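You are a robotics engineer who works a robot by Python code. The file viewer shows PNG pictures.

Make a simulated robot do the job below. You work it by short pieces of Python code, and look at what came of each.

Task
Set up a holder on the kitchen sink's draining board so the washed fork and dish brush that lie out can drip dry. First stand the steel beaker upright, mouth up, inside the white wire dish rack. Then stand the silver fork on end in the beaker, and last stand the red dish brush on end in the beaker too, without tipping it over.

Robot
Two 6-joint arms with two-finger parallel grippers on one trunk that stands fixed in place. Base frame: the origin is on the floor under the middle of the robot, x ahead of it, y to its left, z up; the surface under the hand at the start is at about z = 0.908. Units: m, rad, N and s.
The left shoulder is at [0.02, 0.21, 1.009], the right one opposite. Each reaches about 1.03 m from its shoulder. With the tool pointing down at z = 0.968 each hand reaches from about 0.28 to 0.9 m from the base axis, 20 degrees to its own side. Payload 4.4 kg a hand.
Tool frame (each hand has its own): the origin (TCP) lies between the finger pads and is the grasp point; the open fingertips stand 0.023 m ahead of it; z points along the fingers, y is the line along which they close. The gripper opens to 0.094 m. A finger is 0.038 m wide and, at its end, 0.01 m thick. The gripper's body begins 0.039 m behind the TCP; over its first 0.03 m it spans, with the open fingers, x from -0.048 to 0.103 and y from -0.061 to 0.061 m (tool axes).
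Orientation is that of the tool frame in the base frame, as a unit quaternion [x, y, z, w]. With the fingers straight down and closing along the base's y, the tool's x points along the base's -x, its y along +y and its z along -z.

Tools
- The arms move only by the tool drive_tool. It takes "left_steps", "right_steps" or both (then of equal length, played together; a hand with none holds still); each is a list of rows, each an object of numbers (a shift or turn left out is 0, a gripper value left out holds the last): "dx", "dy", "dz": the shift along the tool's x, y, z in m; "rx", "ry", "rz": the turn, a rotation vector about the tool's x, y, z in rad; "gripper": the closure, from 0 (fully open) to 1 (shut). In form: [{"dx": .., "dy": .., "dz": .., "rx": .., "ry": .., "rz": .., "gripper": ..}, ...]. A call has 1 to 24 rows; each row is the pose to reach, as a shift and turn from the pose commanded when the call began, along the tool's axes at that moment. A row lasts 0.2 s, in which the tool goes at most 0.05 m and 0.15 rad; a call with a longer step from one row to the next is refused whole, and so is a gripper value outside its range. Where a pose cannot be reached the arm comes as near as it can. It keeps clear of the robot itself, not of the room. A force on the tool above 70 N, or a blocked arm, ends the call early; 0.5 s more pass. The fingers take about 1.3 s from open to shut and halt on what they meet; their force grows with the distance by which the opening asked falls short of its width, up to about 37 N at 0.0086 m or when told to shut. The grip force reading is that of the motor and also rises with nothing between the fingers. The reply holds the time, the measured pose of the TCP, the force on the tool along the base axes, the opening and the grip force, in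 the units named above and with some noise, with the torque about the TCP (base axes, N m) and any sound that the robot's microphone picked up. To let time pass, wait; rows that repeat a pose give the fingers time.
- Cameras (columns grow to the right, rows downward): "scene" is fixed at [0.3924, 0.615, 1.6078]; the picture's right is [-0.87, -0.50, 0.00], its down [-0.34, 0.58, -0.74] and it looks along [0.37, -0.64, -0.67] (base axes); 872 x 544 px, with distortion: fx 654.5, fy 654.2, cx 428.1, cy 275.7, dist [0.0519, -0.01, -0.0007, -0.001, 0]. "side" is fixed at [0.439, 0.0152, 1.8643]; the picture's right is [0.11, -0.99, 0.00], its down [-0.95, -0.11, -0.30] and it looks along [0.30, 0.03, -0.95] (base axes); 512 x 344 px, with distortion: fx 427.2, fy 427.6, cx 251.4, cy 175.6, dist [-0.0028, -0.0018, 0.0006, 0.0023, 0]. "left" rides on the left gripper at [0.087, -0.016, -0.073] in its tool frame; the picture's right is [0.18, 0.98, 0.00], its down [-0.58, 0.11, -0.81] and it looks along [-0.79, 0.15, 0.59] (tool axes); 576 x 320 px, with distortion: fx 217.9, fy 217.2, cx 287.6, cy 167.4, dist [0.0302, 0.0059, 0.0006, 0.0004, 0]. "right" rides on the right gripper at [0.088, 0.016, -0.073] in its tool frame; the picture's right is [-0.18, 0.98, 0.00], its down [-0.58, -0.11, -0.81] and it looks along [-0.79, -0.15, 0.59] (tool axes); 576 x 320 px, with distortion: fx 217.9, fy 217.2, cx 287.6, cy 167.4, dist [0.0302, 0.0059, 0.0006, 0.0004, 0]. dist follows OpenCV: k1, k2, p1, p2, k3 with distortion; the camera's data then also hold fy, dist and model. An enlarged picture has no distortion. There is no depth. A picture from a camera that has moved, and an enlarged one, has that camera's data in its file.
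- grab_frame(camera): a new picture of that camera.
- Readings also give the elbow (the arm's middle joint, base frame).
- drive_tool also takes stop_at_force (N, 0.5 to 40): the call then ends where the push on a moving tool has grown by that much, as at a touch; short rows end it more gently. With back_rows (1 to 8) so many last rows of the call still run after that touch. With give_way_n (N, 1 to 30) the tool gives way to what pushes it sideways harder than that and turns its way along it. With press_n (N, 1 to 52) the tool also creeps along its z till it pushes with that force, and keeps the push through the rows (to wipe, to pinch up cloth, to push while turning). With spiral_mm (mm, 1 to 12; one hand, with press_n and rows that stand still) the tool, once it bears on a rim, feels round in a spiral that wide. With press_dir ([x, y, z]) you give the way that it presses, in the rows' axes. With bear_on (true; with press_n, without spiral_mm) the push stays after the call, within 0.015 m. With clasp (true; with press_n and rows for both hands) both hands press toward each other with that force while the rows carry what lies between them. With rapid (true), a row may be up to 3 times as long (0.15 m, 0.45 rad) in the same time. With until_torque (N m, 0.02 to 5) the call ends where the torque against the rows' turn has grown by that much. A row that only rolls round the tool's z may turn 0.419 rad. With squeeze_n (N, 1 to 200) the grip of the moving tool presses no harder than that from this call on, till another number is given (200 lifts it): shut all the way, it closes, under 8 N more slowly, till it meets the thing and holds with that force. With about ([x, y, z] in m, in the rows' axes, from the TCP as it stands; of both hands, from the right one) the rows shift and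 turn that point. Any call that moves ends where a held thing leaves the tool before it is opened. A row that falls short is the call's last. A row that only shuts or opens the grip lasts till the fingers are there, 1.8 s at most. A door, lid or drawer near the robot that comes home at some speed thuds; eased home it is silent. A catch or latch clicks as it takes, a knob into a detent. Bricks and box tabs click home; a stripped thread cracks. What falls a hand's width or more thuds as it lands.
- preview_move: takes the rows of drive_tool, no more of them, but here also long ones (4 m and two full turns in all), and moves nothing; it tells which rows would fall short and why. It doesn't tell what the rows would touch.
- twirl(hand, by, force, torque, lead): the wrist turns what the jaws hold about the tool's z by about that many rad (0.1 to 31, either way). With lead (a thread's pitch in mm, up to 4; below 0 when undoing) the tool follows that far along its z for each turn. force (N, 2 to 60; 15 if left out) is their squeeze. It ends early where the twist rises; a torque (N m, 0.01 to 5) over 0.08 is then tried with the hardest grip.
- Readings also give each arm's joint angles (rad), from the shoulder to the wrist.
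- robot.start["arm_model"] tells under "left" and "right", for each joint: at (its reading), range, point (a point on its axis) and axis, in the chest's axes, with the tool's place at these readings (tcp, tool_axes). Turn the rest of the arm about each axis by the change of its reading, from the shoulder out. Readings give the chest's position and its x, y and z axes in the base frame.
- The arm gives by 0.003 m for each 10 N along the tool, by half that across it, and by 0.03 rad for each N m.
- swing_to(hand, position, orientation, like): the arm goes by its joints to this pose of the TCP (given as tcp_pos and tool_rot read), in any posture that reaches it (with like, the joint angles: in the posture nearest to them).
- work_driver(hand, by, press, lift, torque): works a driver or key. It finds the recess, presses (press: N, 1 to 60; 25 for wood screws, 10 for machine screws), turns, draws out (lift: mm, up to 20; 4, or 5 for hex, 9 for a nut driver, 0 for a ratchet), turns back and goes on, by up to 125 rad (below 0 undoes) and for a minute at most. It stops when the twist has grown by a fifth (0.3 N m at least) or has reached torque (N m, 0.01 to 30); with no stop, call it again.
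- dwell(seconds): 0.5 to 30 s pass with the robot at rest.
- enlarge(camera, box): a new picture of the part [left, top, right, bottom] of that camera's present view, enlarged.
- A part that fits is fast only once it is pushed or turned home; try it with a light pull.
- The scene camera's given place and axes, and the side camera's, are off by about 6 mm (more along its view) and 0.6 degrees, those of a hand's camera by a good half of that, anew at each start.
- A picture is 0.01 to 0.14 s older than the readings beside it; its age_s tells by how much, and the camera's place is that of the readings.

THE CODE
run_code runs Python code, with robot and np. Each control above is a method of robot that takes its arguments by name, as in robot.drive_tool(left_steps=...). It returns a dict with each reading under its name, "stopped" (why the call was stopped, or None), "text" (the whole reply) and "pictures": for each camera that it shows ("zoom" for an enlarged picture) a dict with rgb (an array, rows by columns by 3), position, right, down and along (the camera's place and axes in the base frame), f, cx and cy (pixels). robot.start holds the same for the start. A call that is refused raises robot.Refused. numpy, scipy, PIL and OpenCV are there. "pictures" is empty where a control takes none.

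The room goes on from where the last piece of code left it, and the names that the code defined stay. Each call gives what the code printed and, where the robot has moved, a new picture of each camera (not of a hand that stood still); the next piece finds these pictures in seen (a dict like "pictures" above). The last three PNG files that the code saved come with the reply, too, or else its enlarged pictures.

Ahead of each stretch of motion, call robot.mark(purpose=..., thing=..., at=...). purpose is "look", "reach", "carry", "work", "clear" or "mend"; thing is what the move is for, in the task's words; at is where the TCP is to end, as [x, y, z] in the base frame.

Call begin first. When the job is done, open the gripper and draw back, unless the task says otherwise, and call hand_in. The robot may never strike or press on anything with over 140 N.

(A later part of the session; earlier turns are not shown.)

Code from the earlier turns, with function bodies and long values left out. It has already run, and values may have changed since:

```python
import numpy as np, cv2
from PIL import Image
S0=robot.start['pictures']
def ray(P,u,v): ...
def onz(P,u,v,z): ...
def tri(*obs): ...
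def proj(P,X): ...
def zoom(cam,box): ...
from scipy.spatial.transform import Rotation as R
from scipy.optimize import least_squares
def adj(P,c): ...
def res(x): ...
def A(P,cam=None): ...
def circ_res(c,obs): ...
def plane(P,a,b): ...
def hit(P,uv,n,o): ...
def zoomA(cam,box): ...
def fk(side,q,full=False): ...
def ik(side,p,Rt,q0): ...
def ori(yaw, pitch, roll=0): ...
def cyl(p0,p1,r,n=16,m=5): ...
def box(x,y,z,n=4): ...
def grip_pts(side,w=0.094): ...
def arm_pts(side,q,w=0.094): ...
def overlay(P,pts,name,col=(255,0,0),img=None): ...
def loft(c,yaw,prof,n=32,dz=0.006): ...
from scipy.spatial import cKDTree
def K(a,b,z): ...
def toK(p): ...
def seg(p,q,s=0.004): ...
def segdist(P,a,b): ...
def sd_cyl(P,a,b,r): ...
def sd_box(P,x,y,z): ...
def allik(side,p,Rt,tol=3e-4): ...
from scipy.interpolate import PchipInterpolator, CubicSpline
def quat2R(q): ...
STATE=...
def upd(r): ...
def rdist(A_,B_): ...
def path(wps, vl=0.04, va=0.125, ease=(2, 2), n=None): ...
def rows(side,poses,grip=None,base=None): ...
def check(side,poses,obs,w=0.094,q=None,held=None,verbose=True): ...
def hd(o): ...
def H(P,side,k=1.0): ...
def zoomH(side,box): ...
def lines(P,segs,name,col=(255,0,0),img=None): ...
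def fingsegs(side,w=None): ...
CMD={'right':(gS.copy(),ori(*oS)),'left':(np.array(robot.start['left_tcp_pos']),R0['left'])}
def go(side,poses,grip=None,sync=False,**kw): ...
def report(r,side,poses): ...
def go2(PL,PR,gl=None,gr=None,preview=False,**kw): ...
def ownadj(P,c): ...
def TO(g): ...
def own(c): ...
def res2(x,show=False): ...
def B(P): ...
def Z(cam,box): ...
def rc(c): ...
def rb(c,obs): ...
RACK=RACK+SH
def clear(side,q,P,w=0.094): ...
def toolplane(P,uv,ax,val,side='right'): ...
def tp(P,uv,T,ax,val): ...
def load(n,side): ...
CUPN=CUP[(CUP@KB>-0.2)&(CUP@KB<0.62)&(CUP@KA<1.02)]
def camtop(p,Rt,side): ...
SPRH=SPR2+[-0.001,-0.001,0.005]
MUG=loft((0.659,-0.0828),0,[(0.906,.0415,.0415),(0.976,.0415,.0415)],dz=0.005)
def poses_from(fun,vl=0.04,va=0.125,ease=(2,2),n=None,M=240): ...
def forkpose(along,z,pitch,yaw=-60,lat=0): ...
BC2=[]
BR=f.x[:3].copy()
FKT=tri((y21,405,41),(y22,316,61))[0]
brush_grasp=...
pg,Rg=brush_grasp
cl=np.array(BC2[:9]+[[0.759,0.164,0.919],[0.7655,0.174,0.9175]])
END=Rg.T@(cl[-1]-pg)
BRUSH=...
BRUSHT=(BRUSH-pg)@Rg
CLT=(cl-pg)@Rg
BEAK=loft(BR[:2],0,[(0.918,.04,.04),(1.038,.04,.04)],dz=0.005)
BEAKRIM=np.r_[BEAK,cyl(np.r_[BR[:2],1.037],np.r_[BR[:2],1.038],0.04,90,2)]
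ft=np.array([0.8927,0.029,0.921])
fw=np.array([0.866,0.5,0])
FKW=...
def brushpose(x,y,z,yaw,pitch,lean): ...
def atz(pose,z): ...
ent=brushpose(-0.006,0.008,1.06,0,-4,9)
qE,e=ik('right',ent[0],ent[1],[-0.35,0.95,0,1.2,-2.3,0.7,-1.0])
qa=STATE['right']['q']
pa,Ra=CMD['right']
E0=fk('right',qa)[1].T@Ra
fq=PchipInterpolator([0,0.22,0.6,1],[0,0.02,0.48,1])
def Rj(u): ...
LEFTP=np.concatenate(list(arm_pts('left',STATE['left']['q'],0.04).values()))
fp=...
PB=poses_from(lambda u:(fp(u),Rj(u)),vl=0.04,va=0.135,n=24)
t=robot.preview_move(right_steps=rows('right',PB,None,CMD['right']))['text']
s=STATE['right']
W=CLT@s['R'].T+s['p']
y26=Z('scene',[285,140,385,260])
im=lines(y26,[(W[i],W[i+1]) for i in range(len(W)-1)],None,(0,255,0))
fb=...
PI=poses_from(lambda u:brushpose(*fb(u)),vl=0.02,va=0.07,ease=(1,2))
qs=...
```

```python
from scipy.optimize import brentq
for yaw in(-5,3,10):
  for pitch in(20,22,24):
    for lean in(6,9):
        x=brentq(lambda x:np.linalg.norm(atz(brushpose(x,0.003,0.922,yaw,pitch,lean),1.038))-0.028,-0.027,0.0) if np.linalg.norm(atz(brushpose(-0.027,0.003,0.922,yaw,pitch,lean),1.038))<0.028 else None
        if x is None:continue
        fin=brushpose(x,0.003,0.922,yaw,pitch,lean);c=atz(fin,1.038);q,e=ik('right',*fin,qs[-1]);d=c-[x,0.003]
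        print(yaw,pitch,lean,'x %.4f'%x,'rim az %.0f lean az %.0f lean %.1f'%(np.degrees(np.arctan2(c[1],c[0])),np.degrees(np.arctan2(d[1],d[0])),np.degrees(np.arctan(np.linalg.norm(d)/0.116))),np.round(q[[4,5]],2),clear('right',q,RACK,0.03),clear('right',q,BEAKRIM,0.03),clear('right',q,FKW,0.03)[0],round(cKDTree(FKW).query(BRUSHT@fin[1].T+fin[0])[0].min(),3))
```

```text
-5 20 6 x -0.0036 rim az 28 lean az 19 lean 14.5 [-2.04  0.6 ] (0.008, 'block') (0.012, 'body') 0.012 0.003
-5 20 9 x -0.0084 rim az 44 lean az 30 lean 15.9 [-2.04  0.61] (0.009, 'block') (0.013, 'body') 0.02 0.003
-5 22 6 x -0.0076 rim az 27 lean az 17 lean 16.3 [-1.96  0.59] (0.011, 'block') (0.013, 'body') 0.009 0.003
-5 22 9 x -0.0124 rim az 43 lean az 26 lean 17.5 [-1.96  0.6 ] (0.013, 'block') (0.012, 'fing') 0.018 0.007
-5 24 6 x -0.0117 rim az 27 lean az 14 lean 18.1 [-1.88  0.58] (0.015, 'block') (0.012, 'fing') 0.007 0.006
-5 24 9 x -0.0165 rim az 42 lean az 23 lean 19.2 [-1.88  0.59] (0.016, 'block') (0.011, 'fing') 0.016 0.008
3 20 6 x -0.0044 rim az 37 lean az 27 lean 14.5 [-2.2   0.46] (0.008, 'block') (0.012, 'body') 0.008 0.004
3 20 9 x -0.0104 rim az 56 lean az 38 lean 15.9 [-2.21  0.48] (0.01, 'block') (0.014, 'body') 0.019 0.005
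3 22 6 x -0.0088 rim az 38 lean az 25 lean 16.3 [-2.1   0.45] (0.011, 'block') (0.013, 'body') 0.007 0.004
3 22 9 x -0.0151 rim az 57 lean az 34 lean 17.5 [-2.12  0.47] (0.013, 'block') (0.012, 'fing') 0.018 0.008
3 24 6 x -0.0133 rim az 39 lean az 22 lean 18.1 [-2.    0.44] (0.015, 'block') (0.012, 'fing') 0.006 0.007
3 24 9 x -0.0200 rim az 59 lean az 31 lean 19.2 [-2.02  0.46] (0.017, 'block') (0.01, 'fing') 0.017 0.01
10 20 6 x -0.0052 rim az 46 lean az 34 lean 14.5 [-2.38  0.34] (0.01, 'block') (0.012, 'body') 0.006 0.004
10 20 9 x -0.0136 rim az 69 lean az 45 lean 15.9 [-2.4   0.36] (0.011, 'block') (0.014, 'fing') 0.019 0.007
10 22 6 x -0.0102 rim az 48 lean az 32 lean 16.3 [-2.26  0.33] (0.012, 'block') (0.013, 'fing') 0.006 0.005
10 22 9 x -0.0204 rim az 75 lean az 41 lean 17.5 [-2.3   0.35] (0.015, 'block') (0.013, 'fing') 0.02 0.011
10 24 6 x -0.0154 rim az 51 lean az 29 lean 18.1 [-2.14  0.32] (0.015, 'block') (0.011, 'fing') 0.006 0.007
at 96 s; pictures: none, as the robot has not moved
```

```python
fin=brushpose(-0.0165,0.003,0.922,0,23,9);print(np.linalg.norm(atz(fin,1.038)))
fb=PchipInterpolator([0,0.3,0.7,1],[[-0.007,0.009,1.06,0,-3.5,9],[-0.005,0.008,1.015,0,6,9],[-0.012,0.005,0.965,0,17,9],[-0.0165,0.003,0.934,0,23,9]])
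PI=poses_from(lambda u:brushpose(*fb(u)),vl=0.018,va=0.06,ease=(1,2));print(len(PI))
qs=check('right',PI,{'rack':RACK,'cup':CUPN,'beak':BEAKRIM,'fork':FKW,'spray':SPRH},0.017,held=BRUSHT,verbose=False)
r=go('right',PI,sync=True)
s=STATE['right'];print('end',s['p']+s['R']@END-np.r_[BR[:2],0],'rim r',np.linalg.norm(atz((s['p'],s['R']),1.038)))
y27=Z('scene',[270,130,410,310])
```

```text
0.02777340628847313
10
{'rack': (0.026, 'block', 9), 'cup': (0.042, 'cam', 0), 'beak': (0.022, 'fing', 9), 'fork': (0.02, 'body', 9), 'spray': (0.103, 'block', 0), 'held-rack': (0.086, '', 8), 'held-cup': (0.047, '', 0), 'held-beak': (0.005, '', 8), 'held-fork': (0.011, '', 9), 'held-spray': (0.219, '', 9)}
stopped None | t 98.3 pos [0.917  0.0634 1.0844] err [ 0.0006 -0.     -0.0009] rot err [-0.0034 -0.0051 -0.0078] F [-0.4 -0.1 -1.4] T [-0.06, 0.05, -0.01] w 0.0165 gf 36.7 q [-0.36   1.094  1.119 -1.983  0.518 -1.443]
end [-0.0153  0.0028  0.933 ] rim r 0.025737755861227143
at 98 s; pictures: scene, right, side, 195_zoom.png
```

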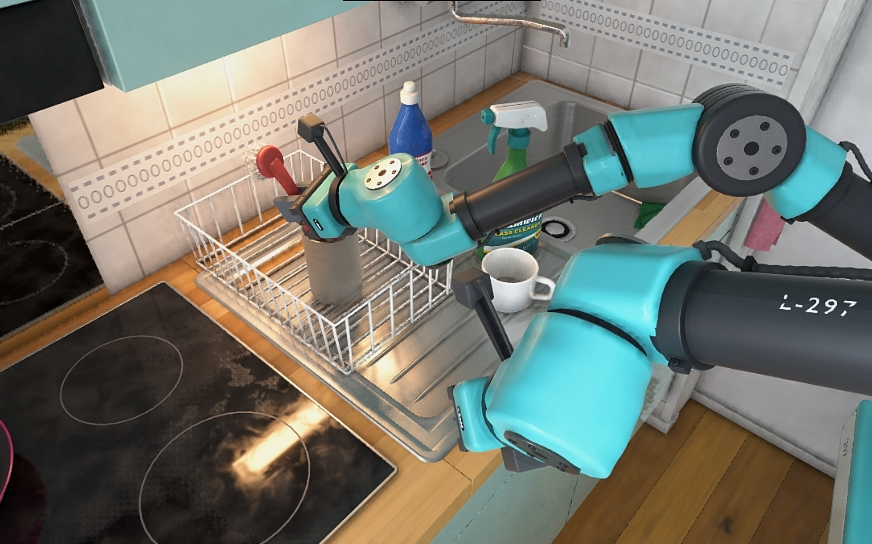

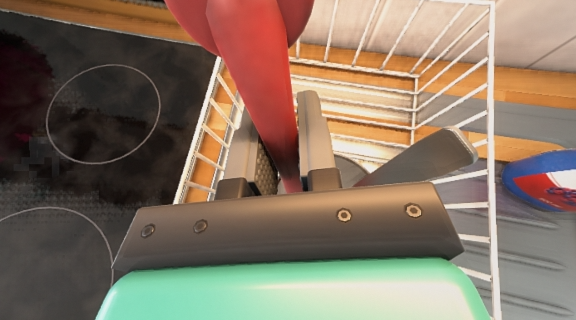

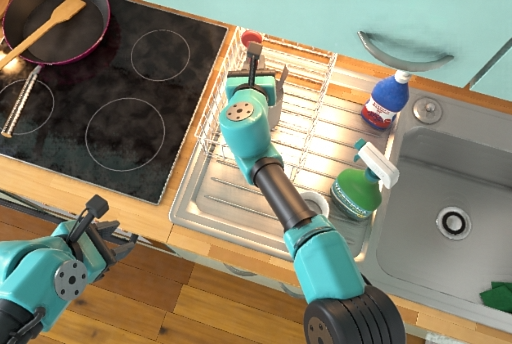

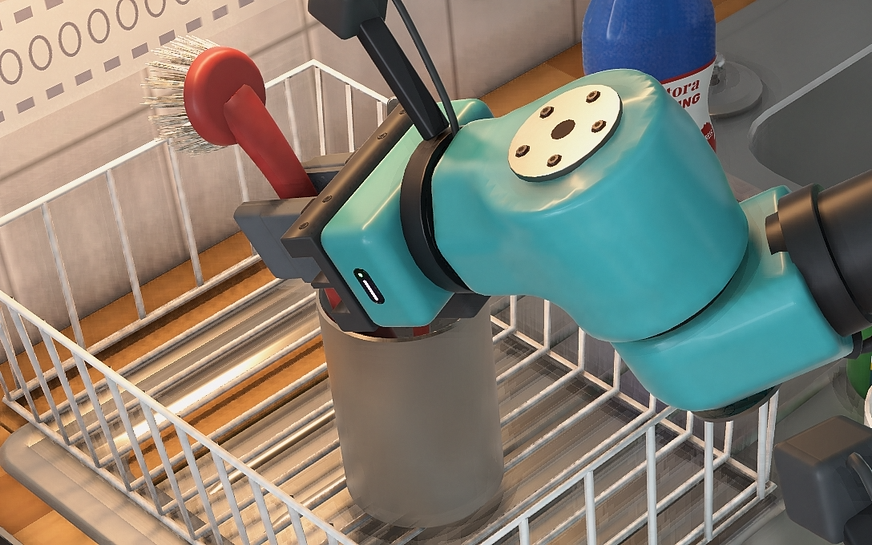

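```python
p,Rc=CMD['right']
r=go('right',[(p+np.array([-0.00025,-0.0001,-0.0018])*i,Rc) for i in range(1,10)],stop_at_force=2.0)
s=STATE['right'];print('end',s['p']+s['R']@END-np.r_[BR[:2],0],'rim r',np.linalg.norm(atz((s['p'],s['R']),1.038)))
y28=Z('scene',[270,130,410,310])
```

```text
stopped stopped in row 9 (right hand): the force on the tool changed by as much as was asked; the commanded pose now lies on the row's line, as far along as the tool got | t 100.8 pos [0.9147 0.0627 1.0726] err [0.0005 0.0002 0.0035] rot err [-0.0028 -0.0076 -0.0048] F [ 0.5 -0.5 -0.1] T [0.0, 0.02, 0.01] w 0.0165 gf 37.0 q [-0.351  1.098  1.14  -2.035  0.522 -1.389]
  > stopped in row 9 (right hand): the force on the tool changed by as much as was asked; the commanded pose now lies on the row's line, as far along as the tool got
end [-0.0172  0.002   0.921 ] rim r 0.026406078010332817
at 101 s; pictures: scene, right, side, 198_zoom.png
```

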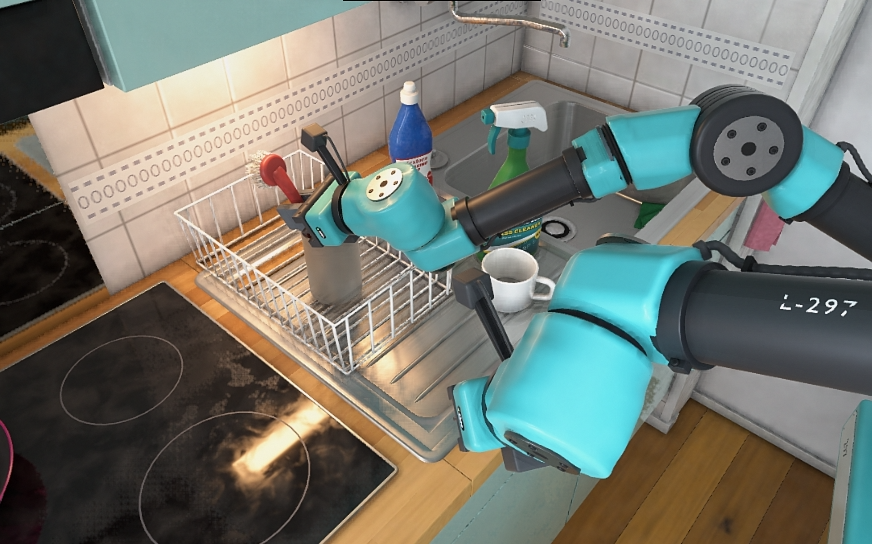

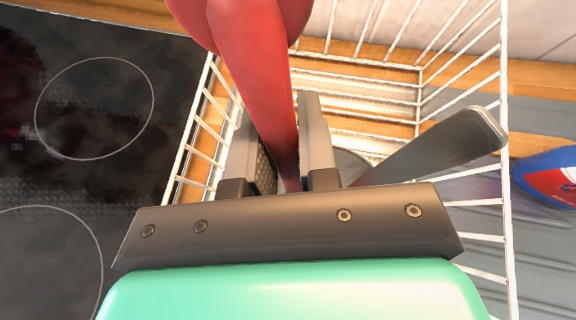

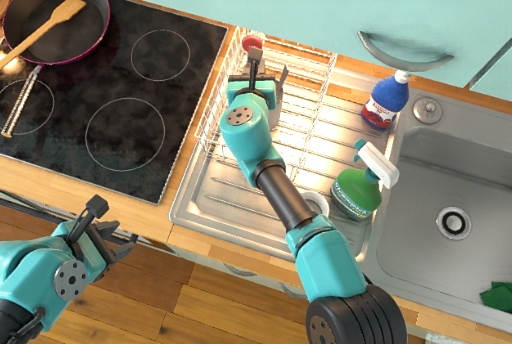

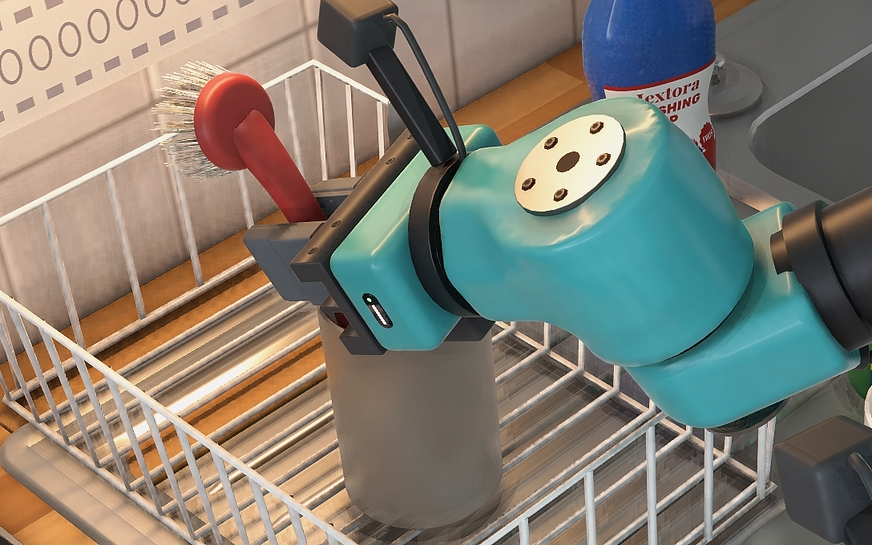

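```python
robot.mark(purpose='clear',thing='red dish brush',at=[0.62,-0.02,1.2])
r=go('right',[CMD['right']]*4,[0.81,0.76,0.69,0.6])
y29=Z('scene',[240,130,410,310]);h36=Z('right',[130,0,450,210])
```

```text
stopped None | t 102.4 pos [0.9151 0.0629 1.0725] err [ 0.0004  0.0002 -0.0001] rot err [-0.0011  0.0029  0.0014] F [ 0.4 -1.  -0.6] T [0.0, 0.04, -0.01] w 0.0378 gf 0.1 q [-0.351  1.1    1.136 -2.03   0.522 -1.396]
at 102 s; pictures: scene, right, side, 201_zoom.png, 202_zoom.png
```

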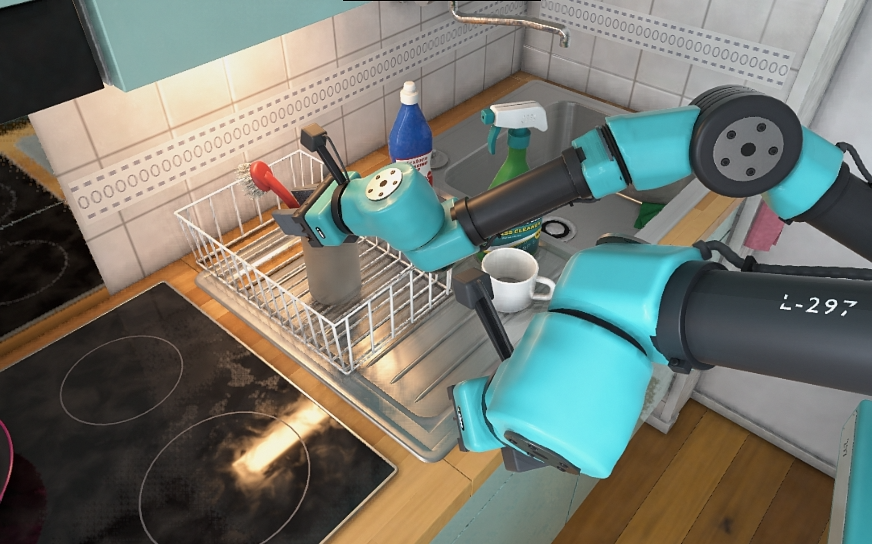

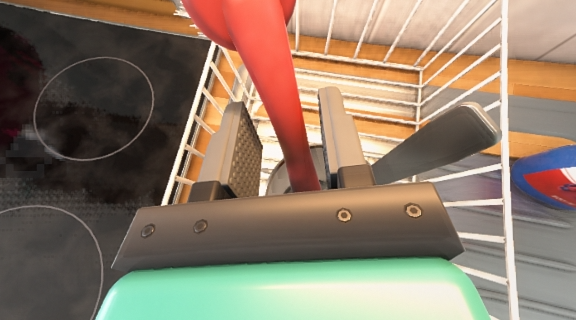

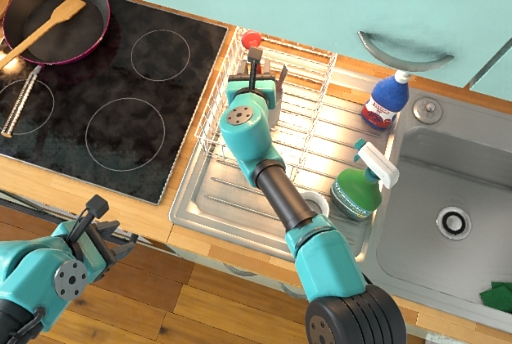

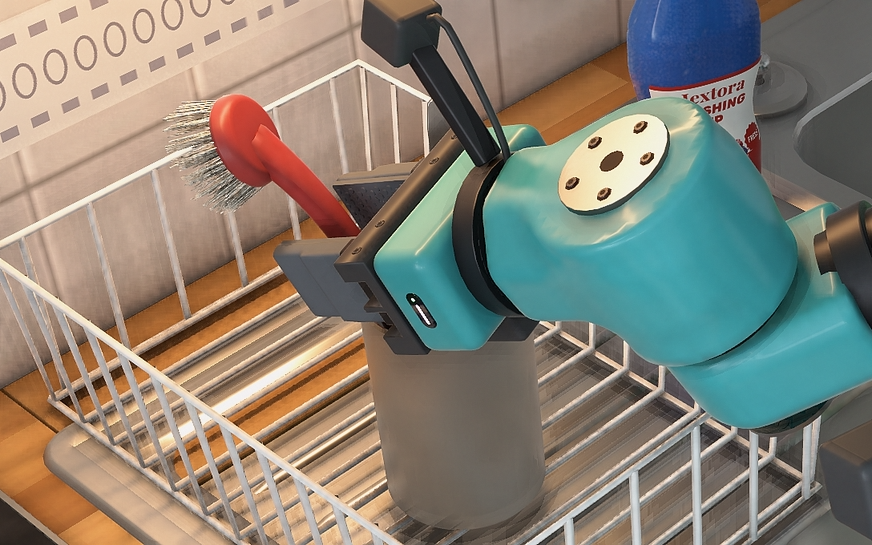

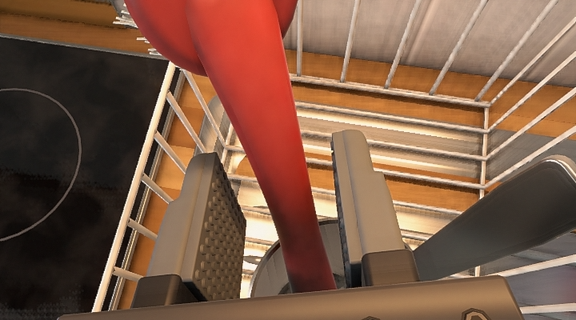

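```python
p,Rc=CMD['right'];oI=(0,23,-189);zI=Rc[:,2]
restR=np.array([0.64,0.03,1.19])
PZ=path([(p,oI),(p-0.03*zI+[0,0,0.002],oI),(p-0.075*zI+[0,0,0.008],(0,24,-189)),(np.array([0.74,0.055,1.16]),(-3,34,-186)),(restR,(-6,46,-183))],vl=0.03,ease=(4,2));print(len(PZ))
check('right',PZ,{'rack':RACK,'cup':CUPN,'beak':BEAKRIM,'fork':FKW,'spray':SPRH,'mug':MUG,'left':LEFTP},0.05,verbose=False)
t=robot.preview_move(right_steps=rows('right',PZ,None,CMD['right']))['text'];print(t)
```

```text
14
{'rack': (0.02, 'block', 0), 'cup': (0.086, 'cam', 7), 'beak': (0.016, 'fing', 0), 'fork': (0.014, 'fing', 0), 'spray': (0.106, 'fore1', 0), 'mug': (0.102, 'block', 0), 'left': (0.127, 'wrist', 10)}
every row is in reach
at 102 s; pictures: scene, side
```

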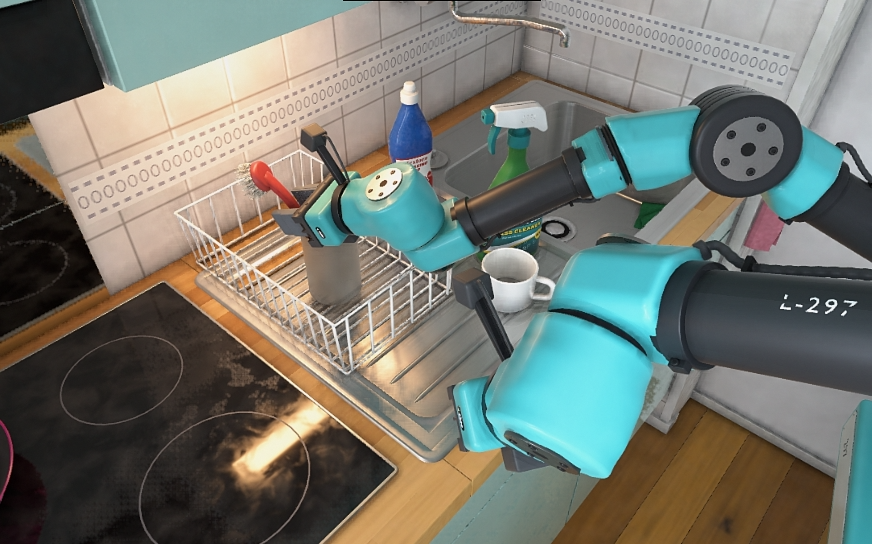

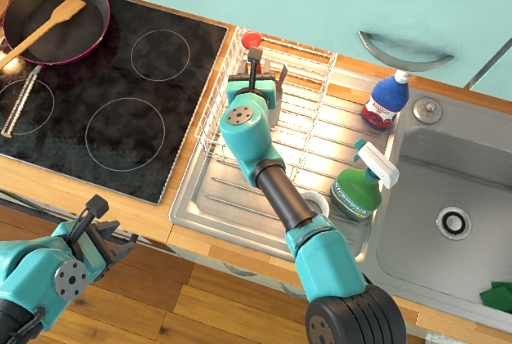

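```python
n=len(PZ)
r=go2([CMD['left']]*n,PZ,[0.6]*6+[0.0]*(n-6),[0.55]*6+[0.0]*(n-6))
y30=Z('scene',[220,140,420,320]);y31=Z('side',[205,20,335,160])
```

```text
stopped None t 105.6
left pos [0.524  0.2703 1.1289] err [ 0.004   0.0003 -0.0011] rot err [ 0.0003 -0.006  -0.0081] F [ 0.2 -0.5 -0.5] T [0.03, 0.03, 0.03] w 0.0939 gf 0.1 q [-0.084  0.115  2.004  0.124  0.597  2.267]
right pos [0.6393 0.0304 1.1904] err [-0.0007  0.0004  0.0004] rot err [-0.      0.0054  0.0026] F [0.7 0.3 0.5] T [0.01, 0.0, 0.02] w 0.0941 gf 0.0 q [-0.637  0.51   1.84  -1.269  0.766 -1.634]
at 106 s; pictures: scene, right, left, side, 207_zoom.png, 208_zoom.png
```

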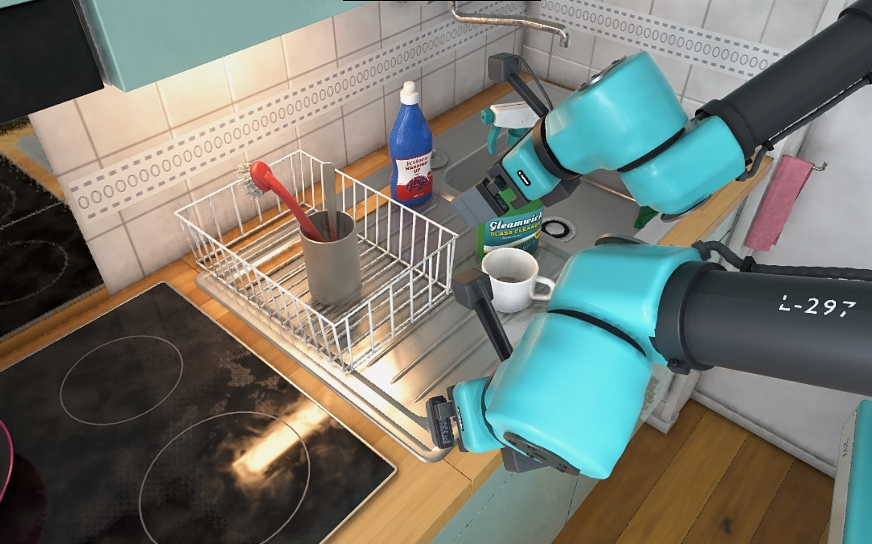

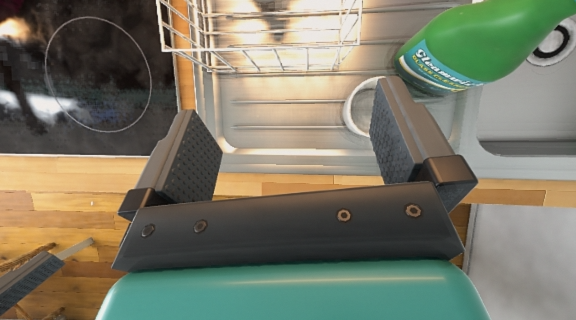

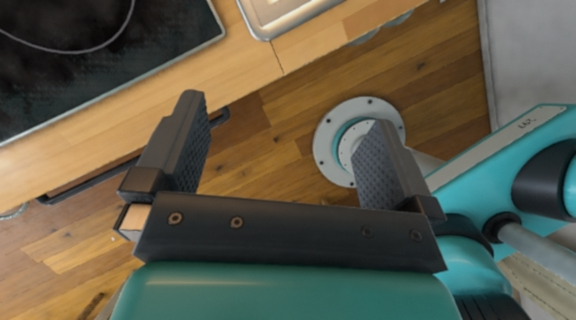

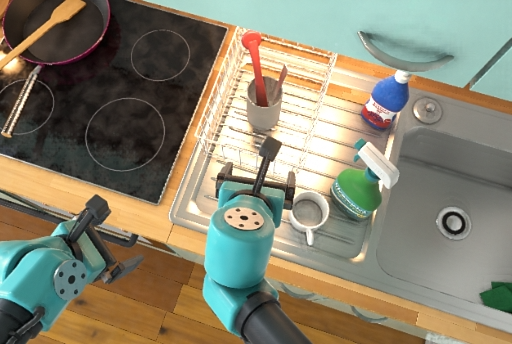

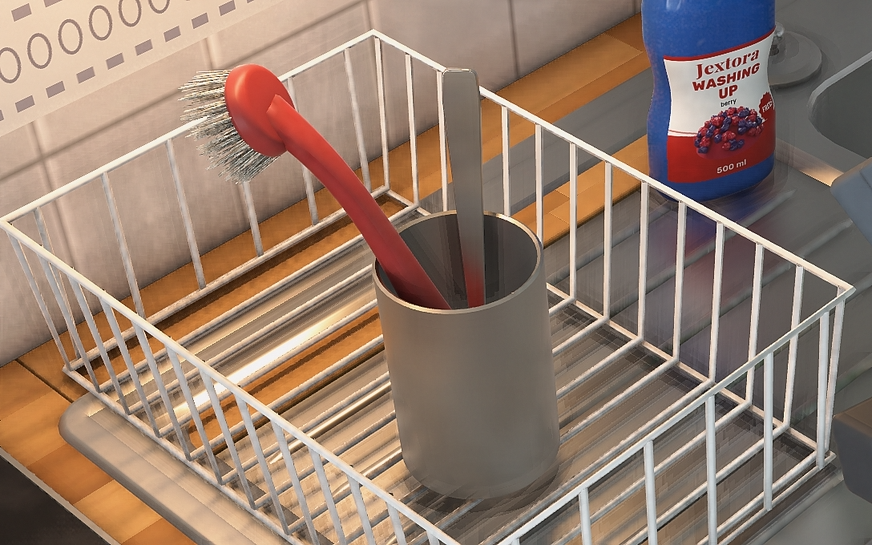

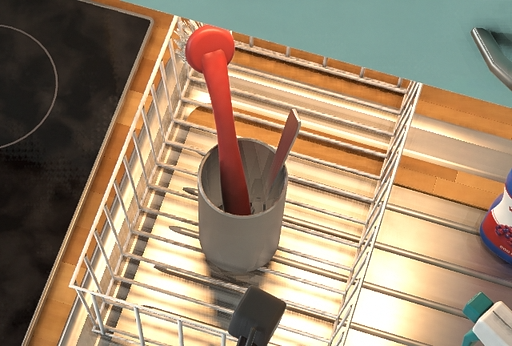

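```python
robot.dwell(seconds=4)
y32=Z('scene',[220,140,420,320]);y33=Z('side',[205,20,335,160])
print('change over the wait',np.abs(y32['rgb'].astype(float)-y30['rgb']).mean())
hd_=tri((y32,256,108),(y33,211,46));ft_=tri((y32,460,70),(y33,296,117));print('brush head',hd_,'fork top',ft_)
ro6=[(y32,373,268),(y32,457,313),(y32,544,256),(y32,450,211),(y32,397,298),(y32,518,296),(y33,197,180),(y33,288,180),(y33,243,218),(y33,250,139)]
f=least_squares(rb,[0.89,0.037,1.036,0.04],args=(ro6,),diff_step=1e-4);print('rim',f.x)
print('brush lean about',np.degrees(np.arccos((hd_[0][2]-0.924)/0.227)),'fork lean about',np.degrees(np.arctan(np.linalg.norm(ft_[0][:2]-[0.8927,0.029])/0.192)))
now=robot.grab_frame(camera='side')['pictures']['side']['rgb']
Image.fromarray(np.hstack([S0['side']['rgb'][20:260,180:440],now[20:260,180:440],(0.5*S0['side']['rgb'][20:260,180:440]+0.5*now[20:260,180:440]).astype(np.uint8)])).resize((1560,480),Image.LANCZOS).save('o1.png')
Image.fromarray(y32['rgb']).save('o2.png')
```

```text
change over the wait 1.1097136885222905
brush head (array([0.967 , 0.0744, 1.1181]), [0.0006, 0.0006]) fork top (array([ 0.9108, -0.0012,  1.1138]), [0.0011, 0.0011])
rim [0.8917 0.0388 1.0387 0.0396]
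brush lean about 31.24703760816476 fork lean about 10.380876117719634
at 110 s; pictures: scene, side, o1.png, o2.png
```

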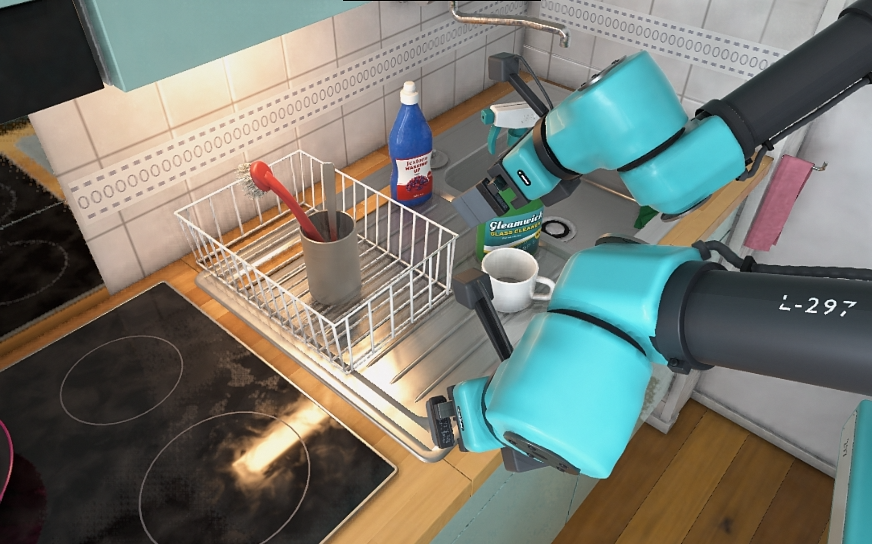

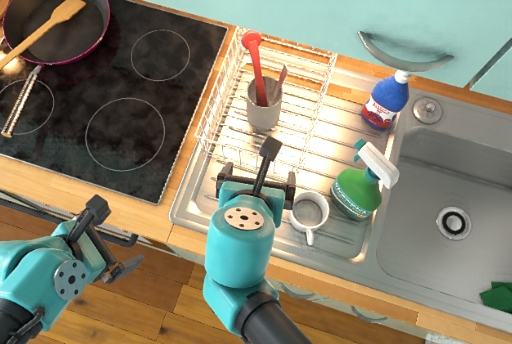

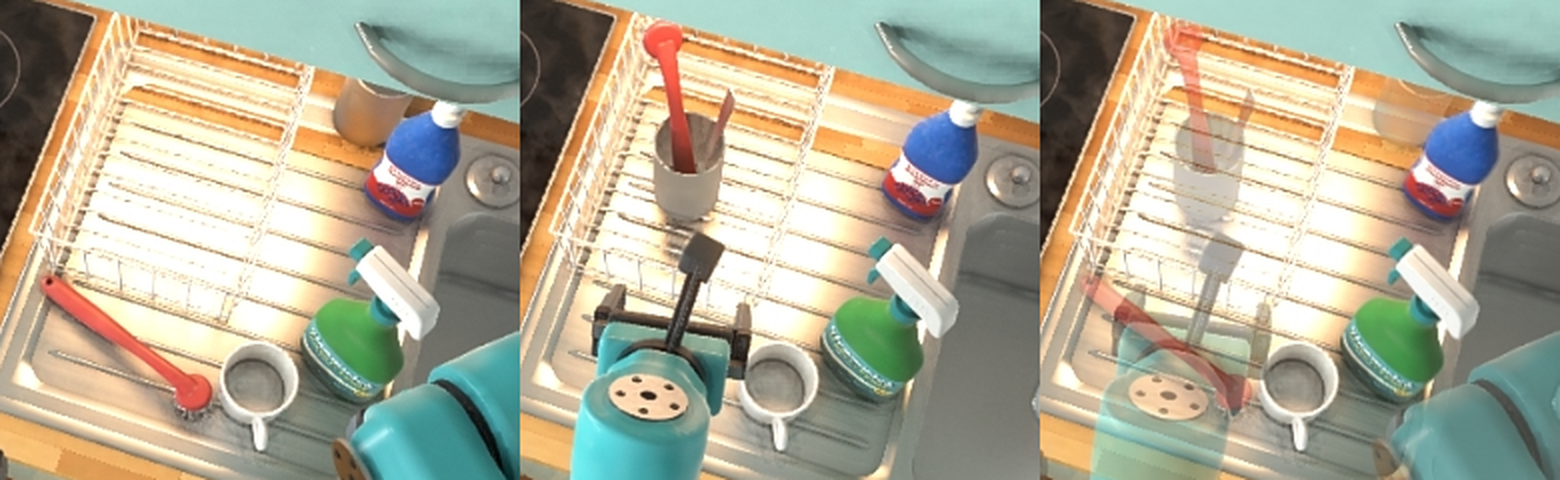

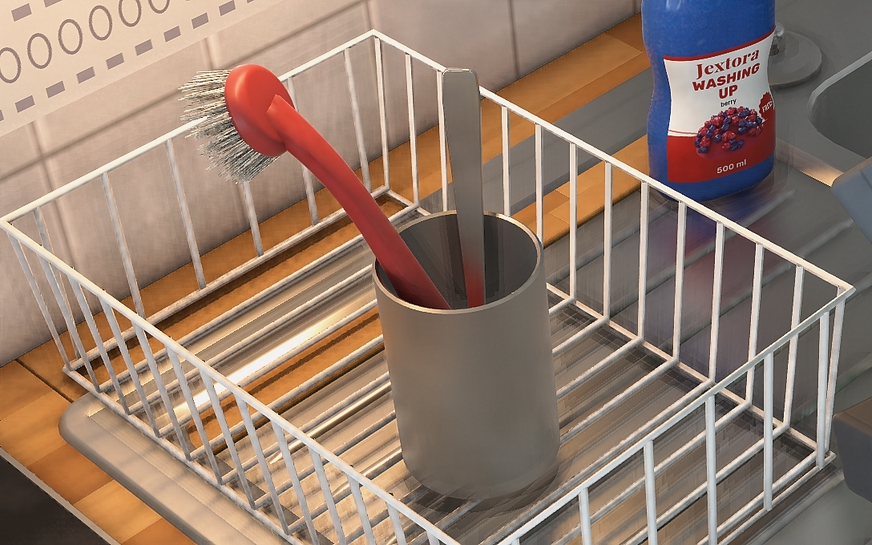

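Request:
hand_in()

```text
Handed in.
```

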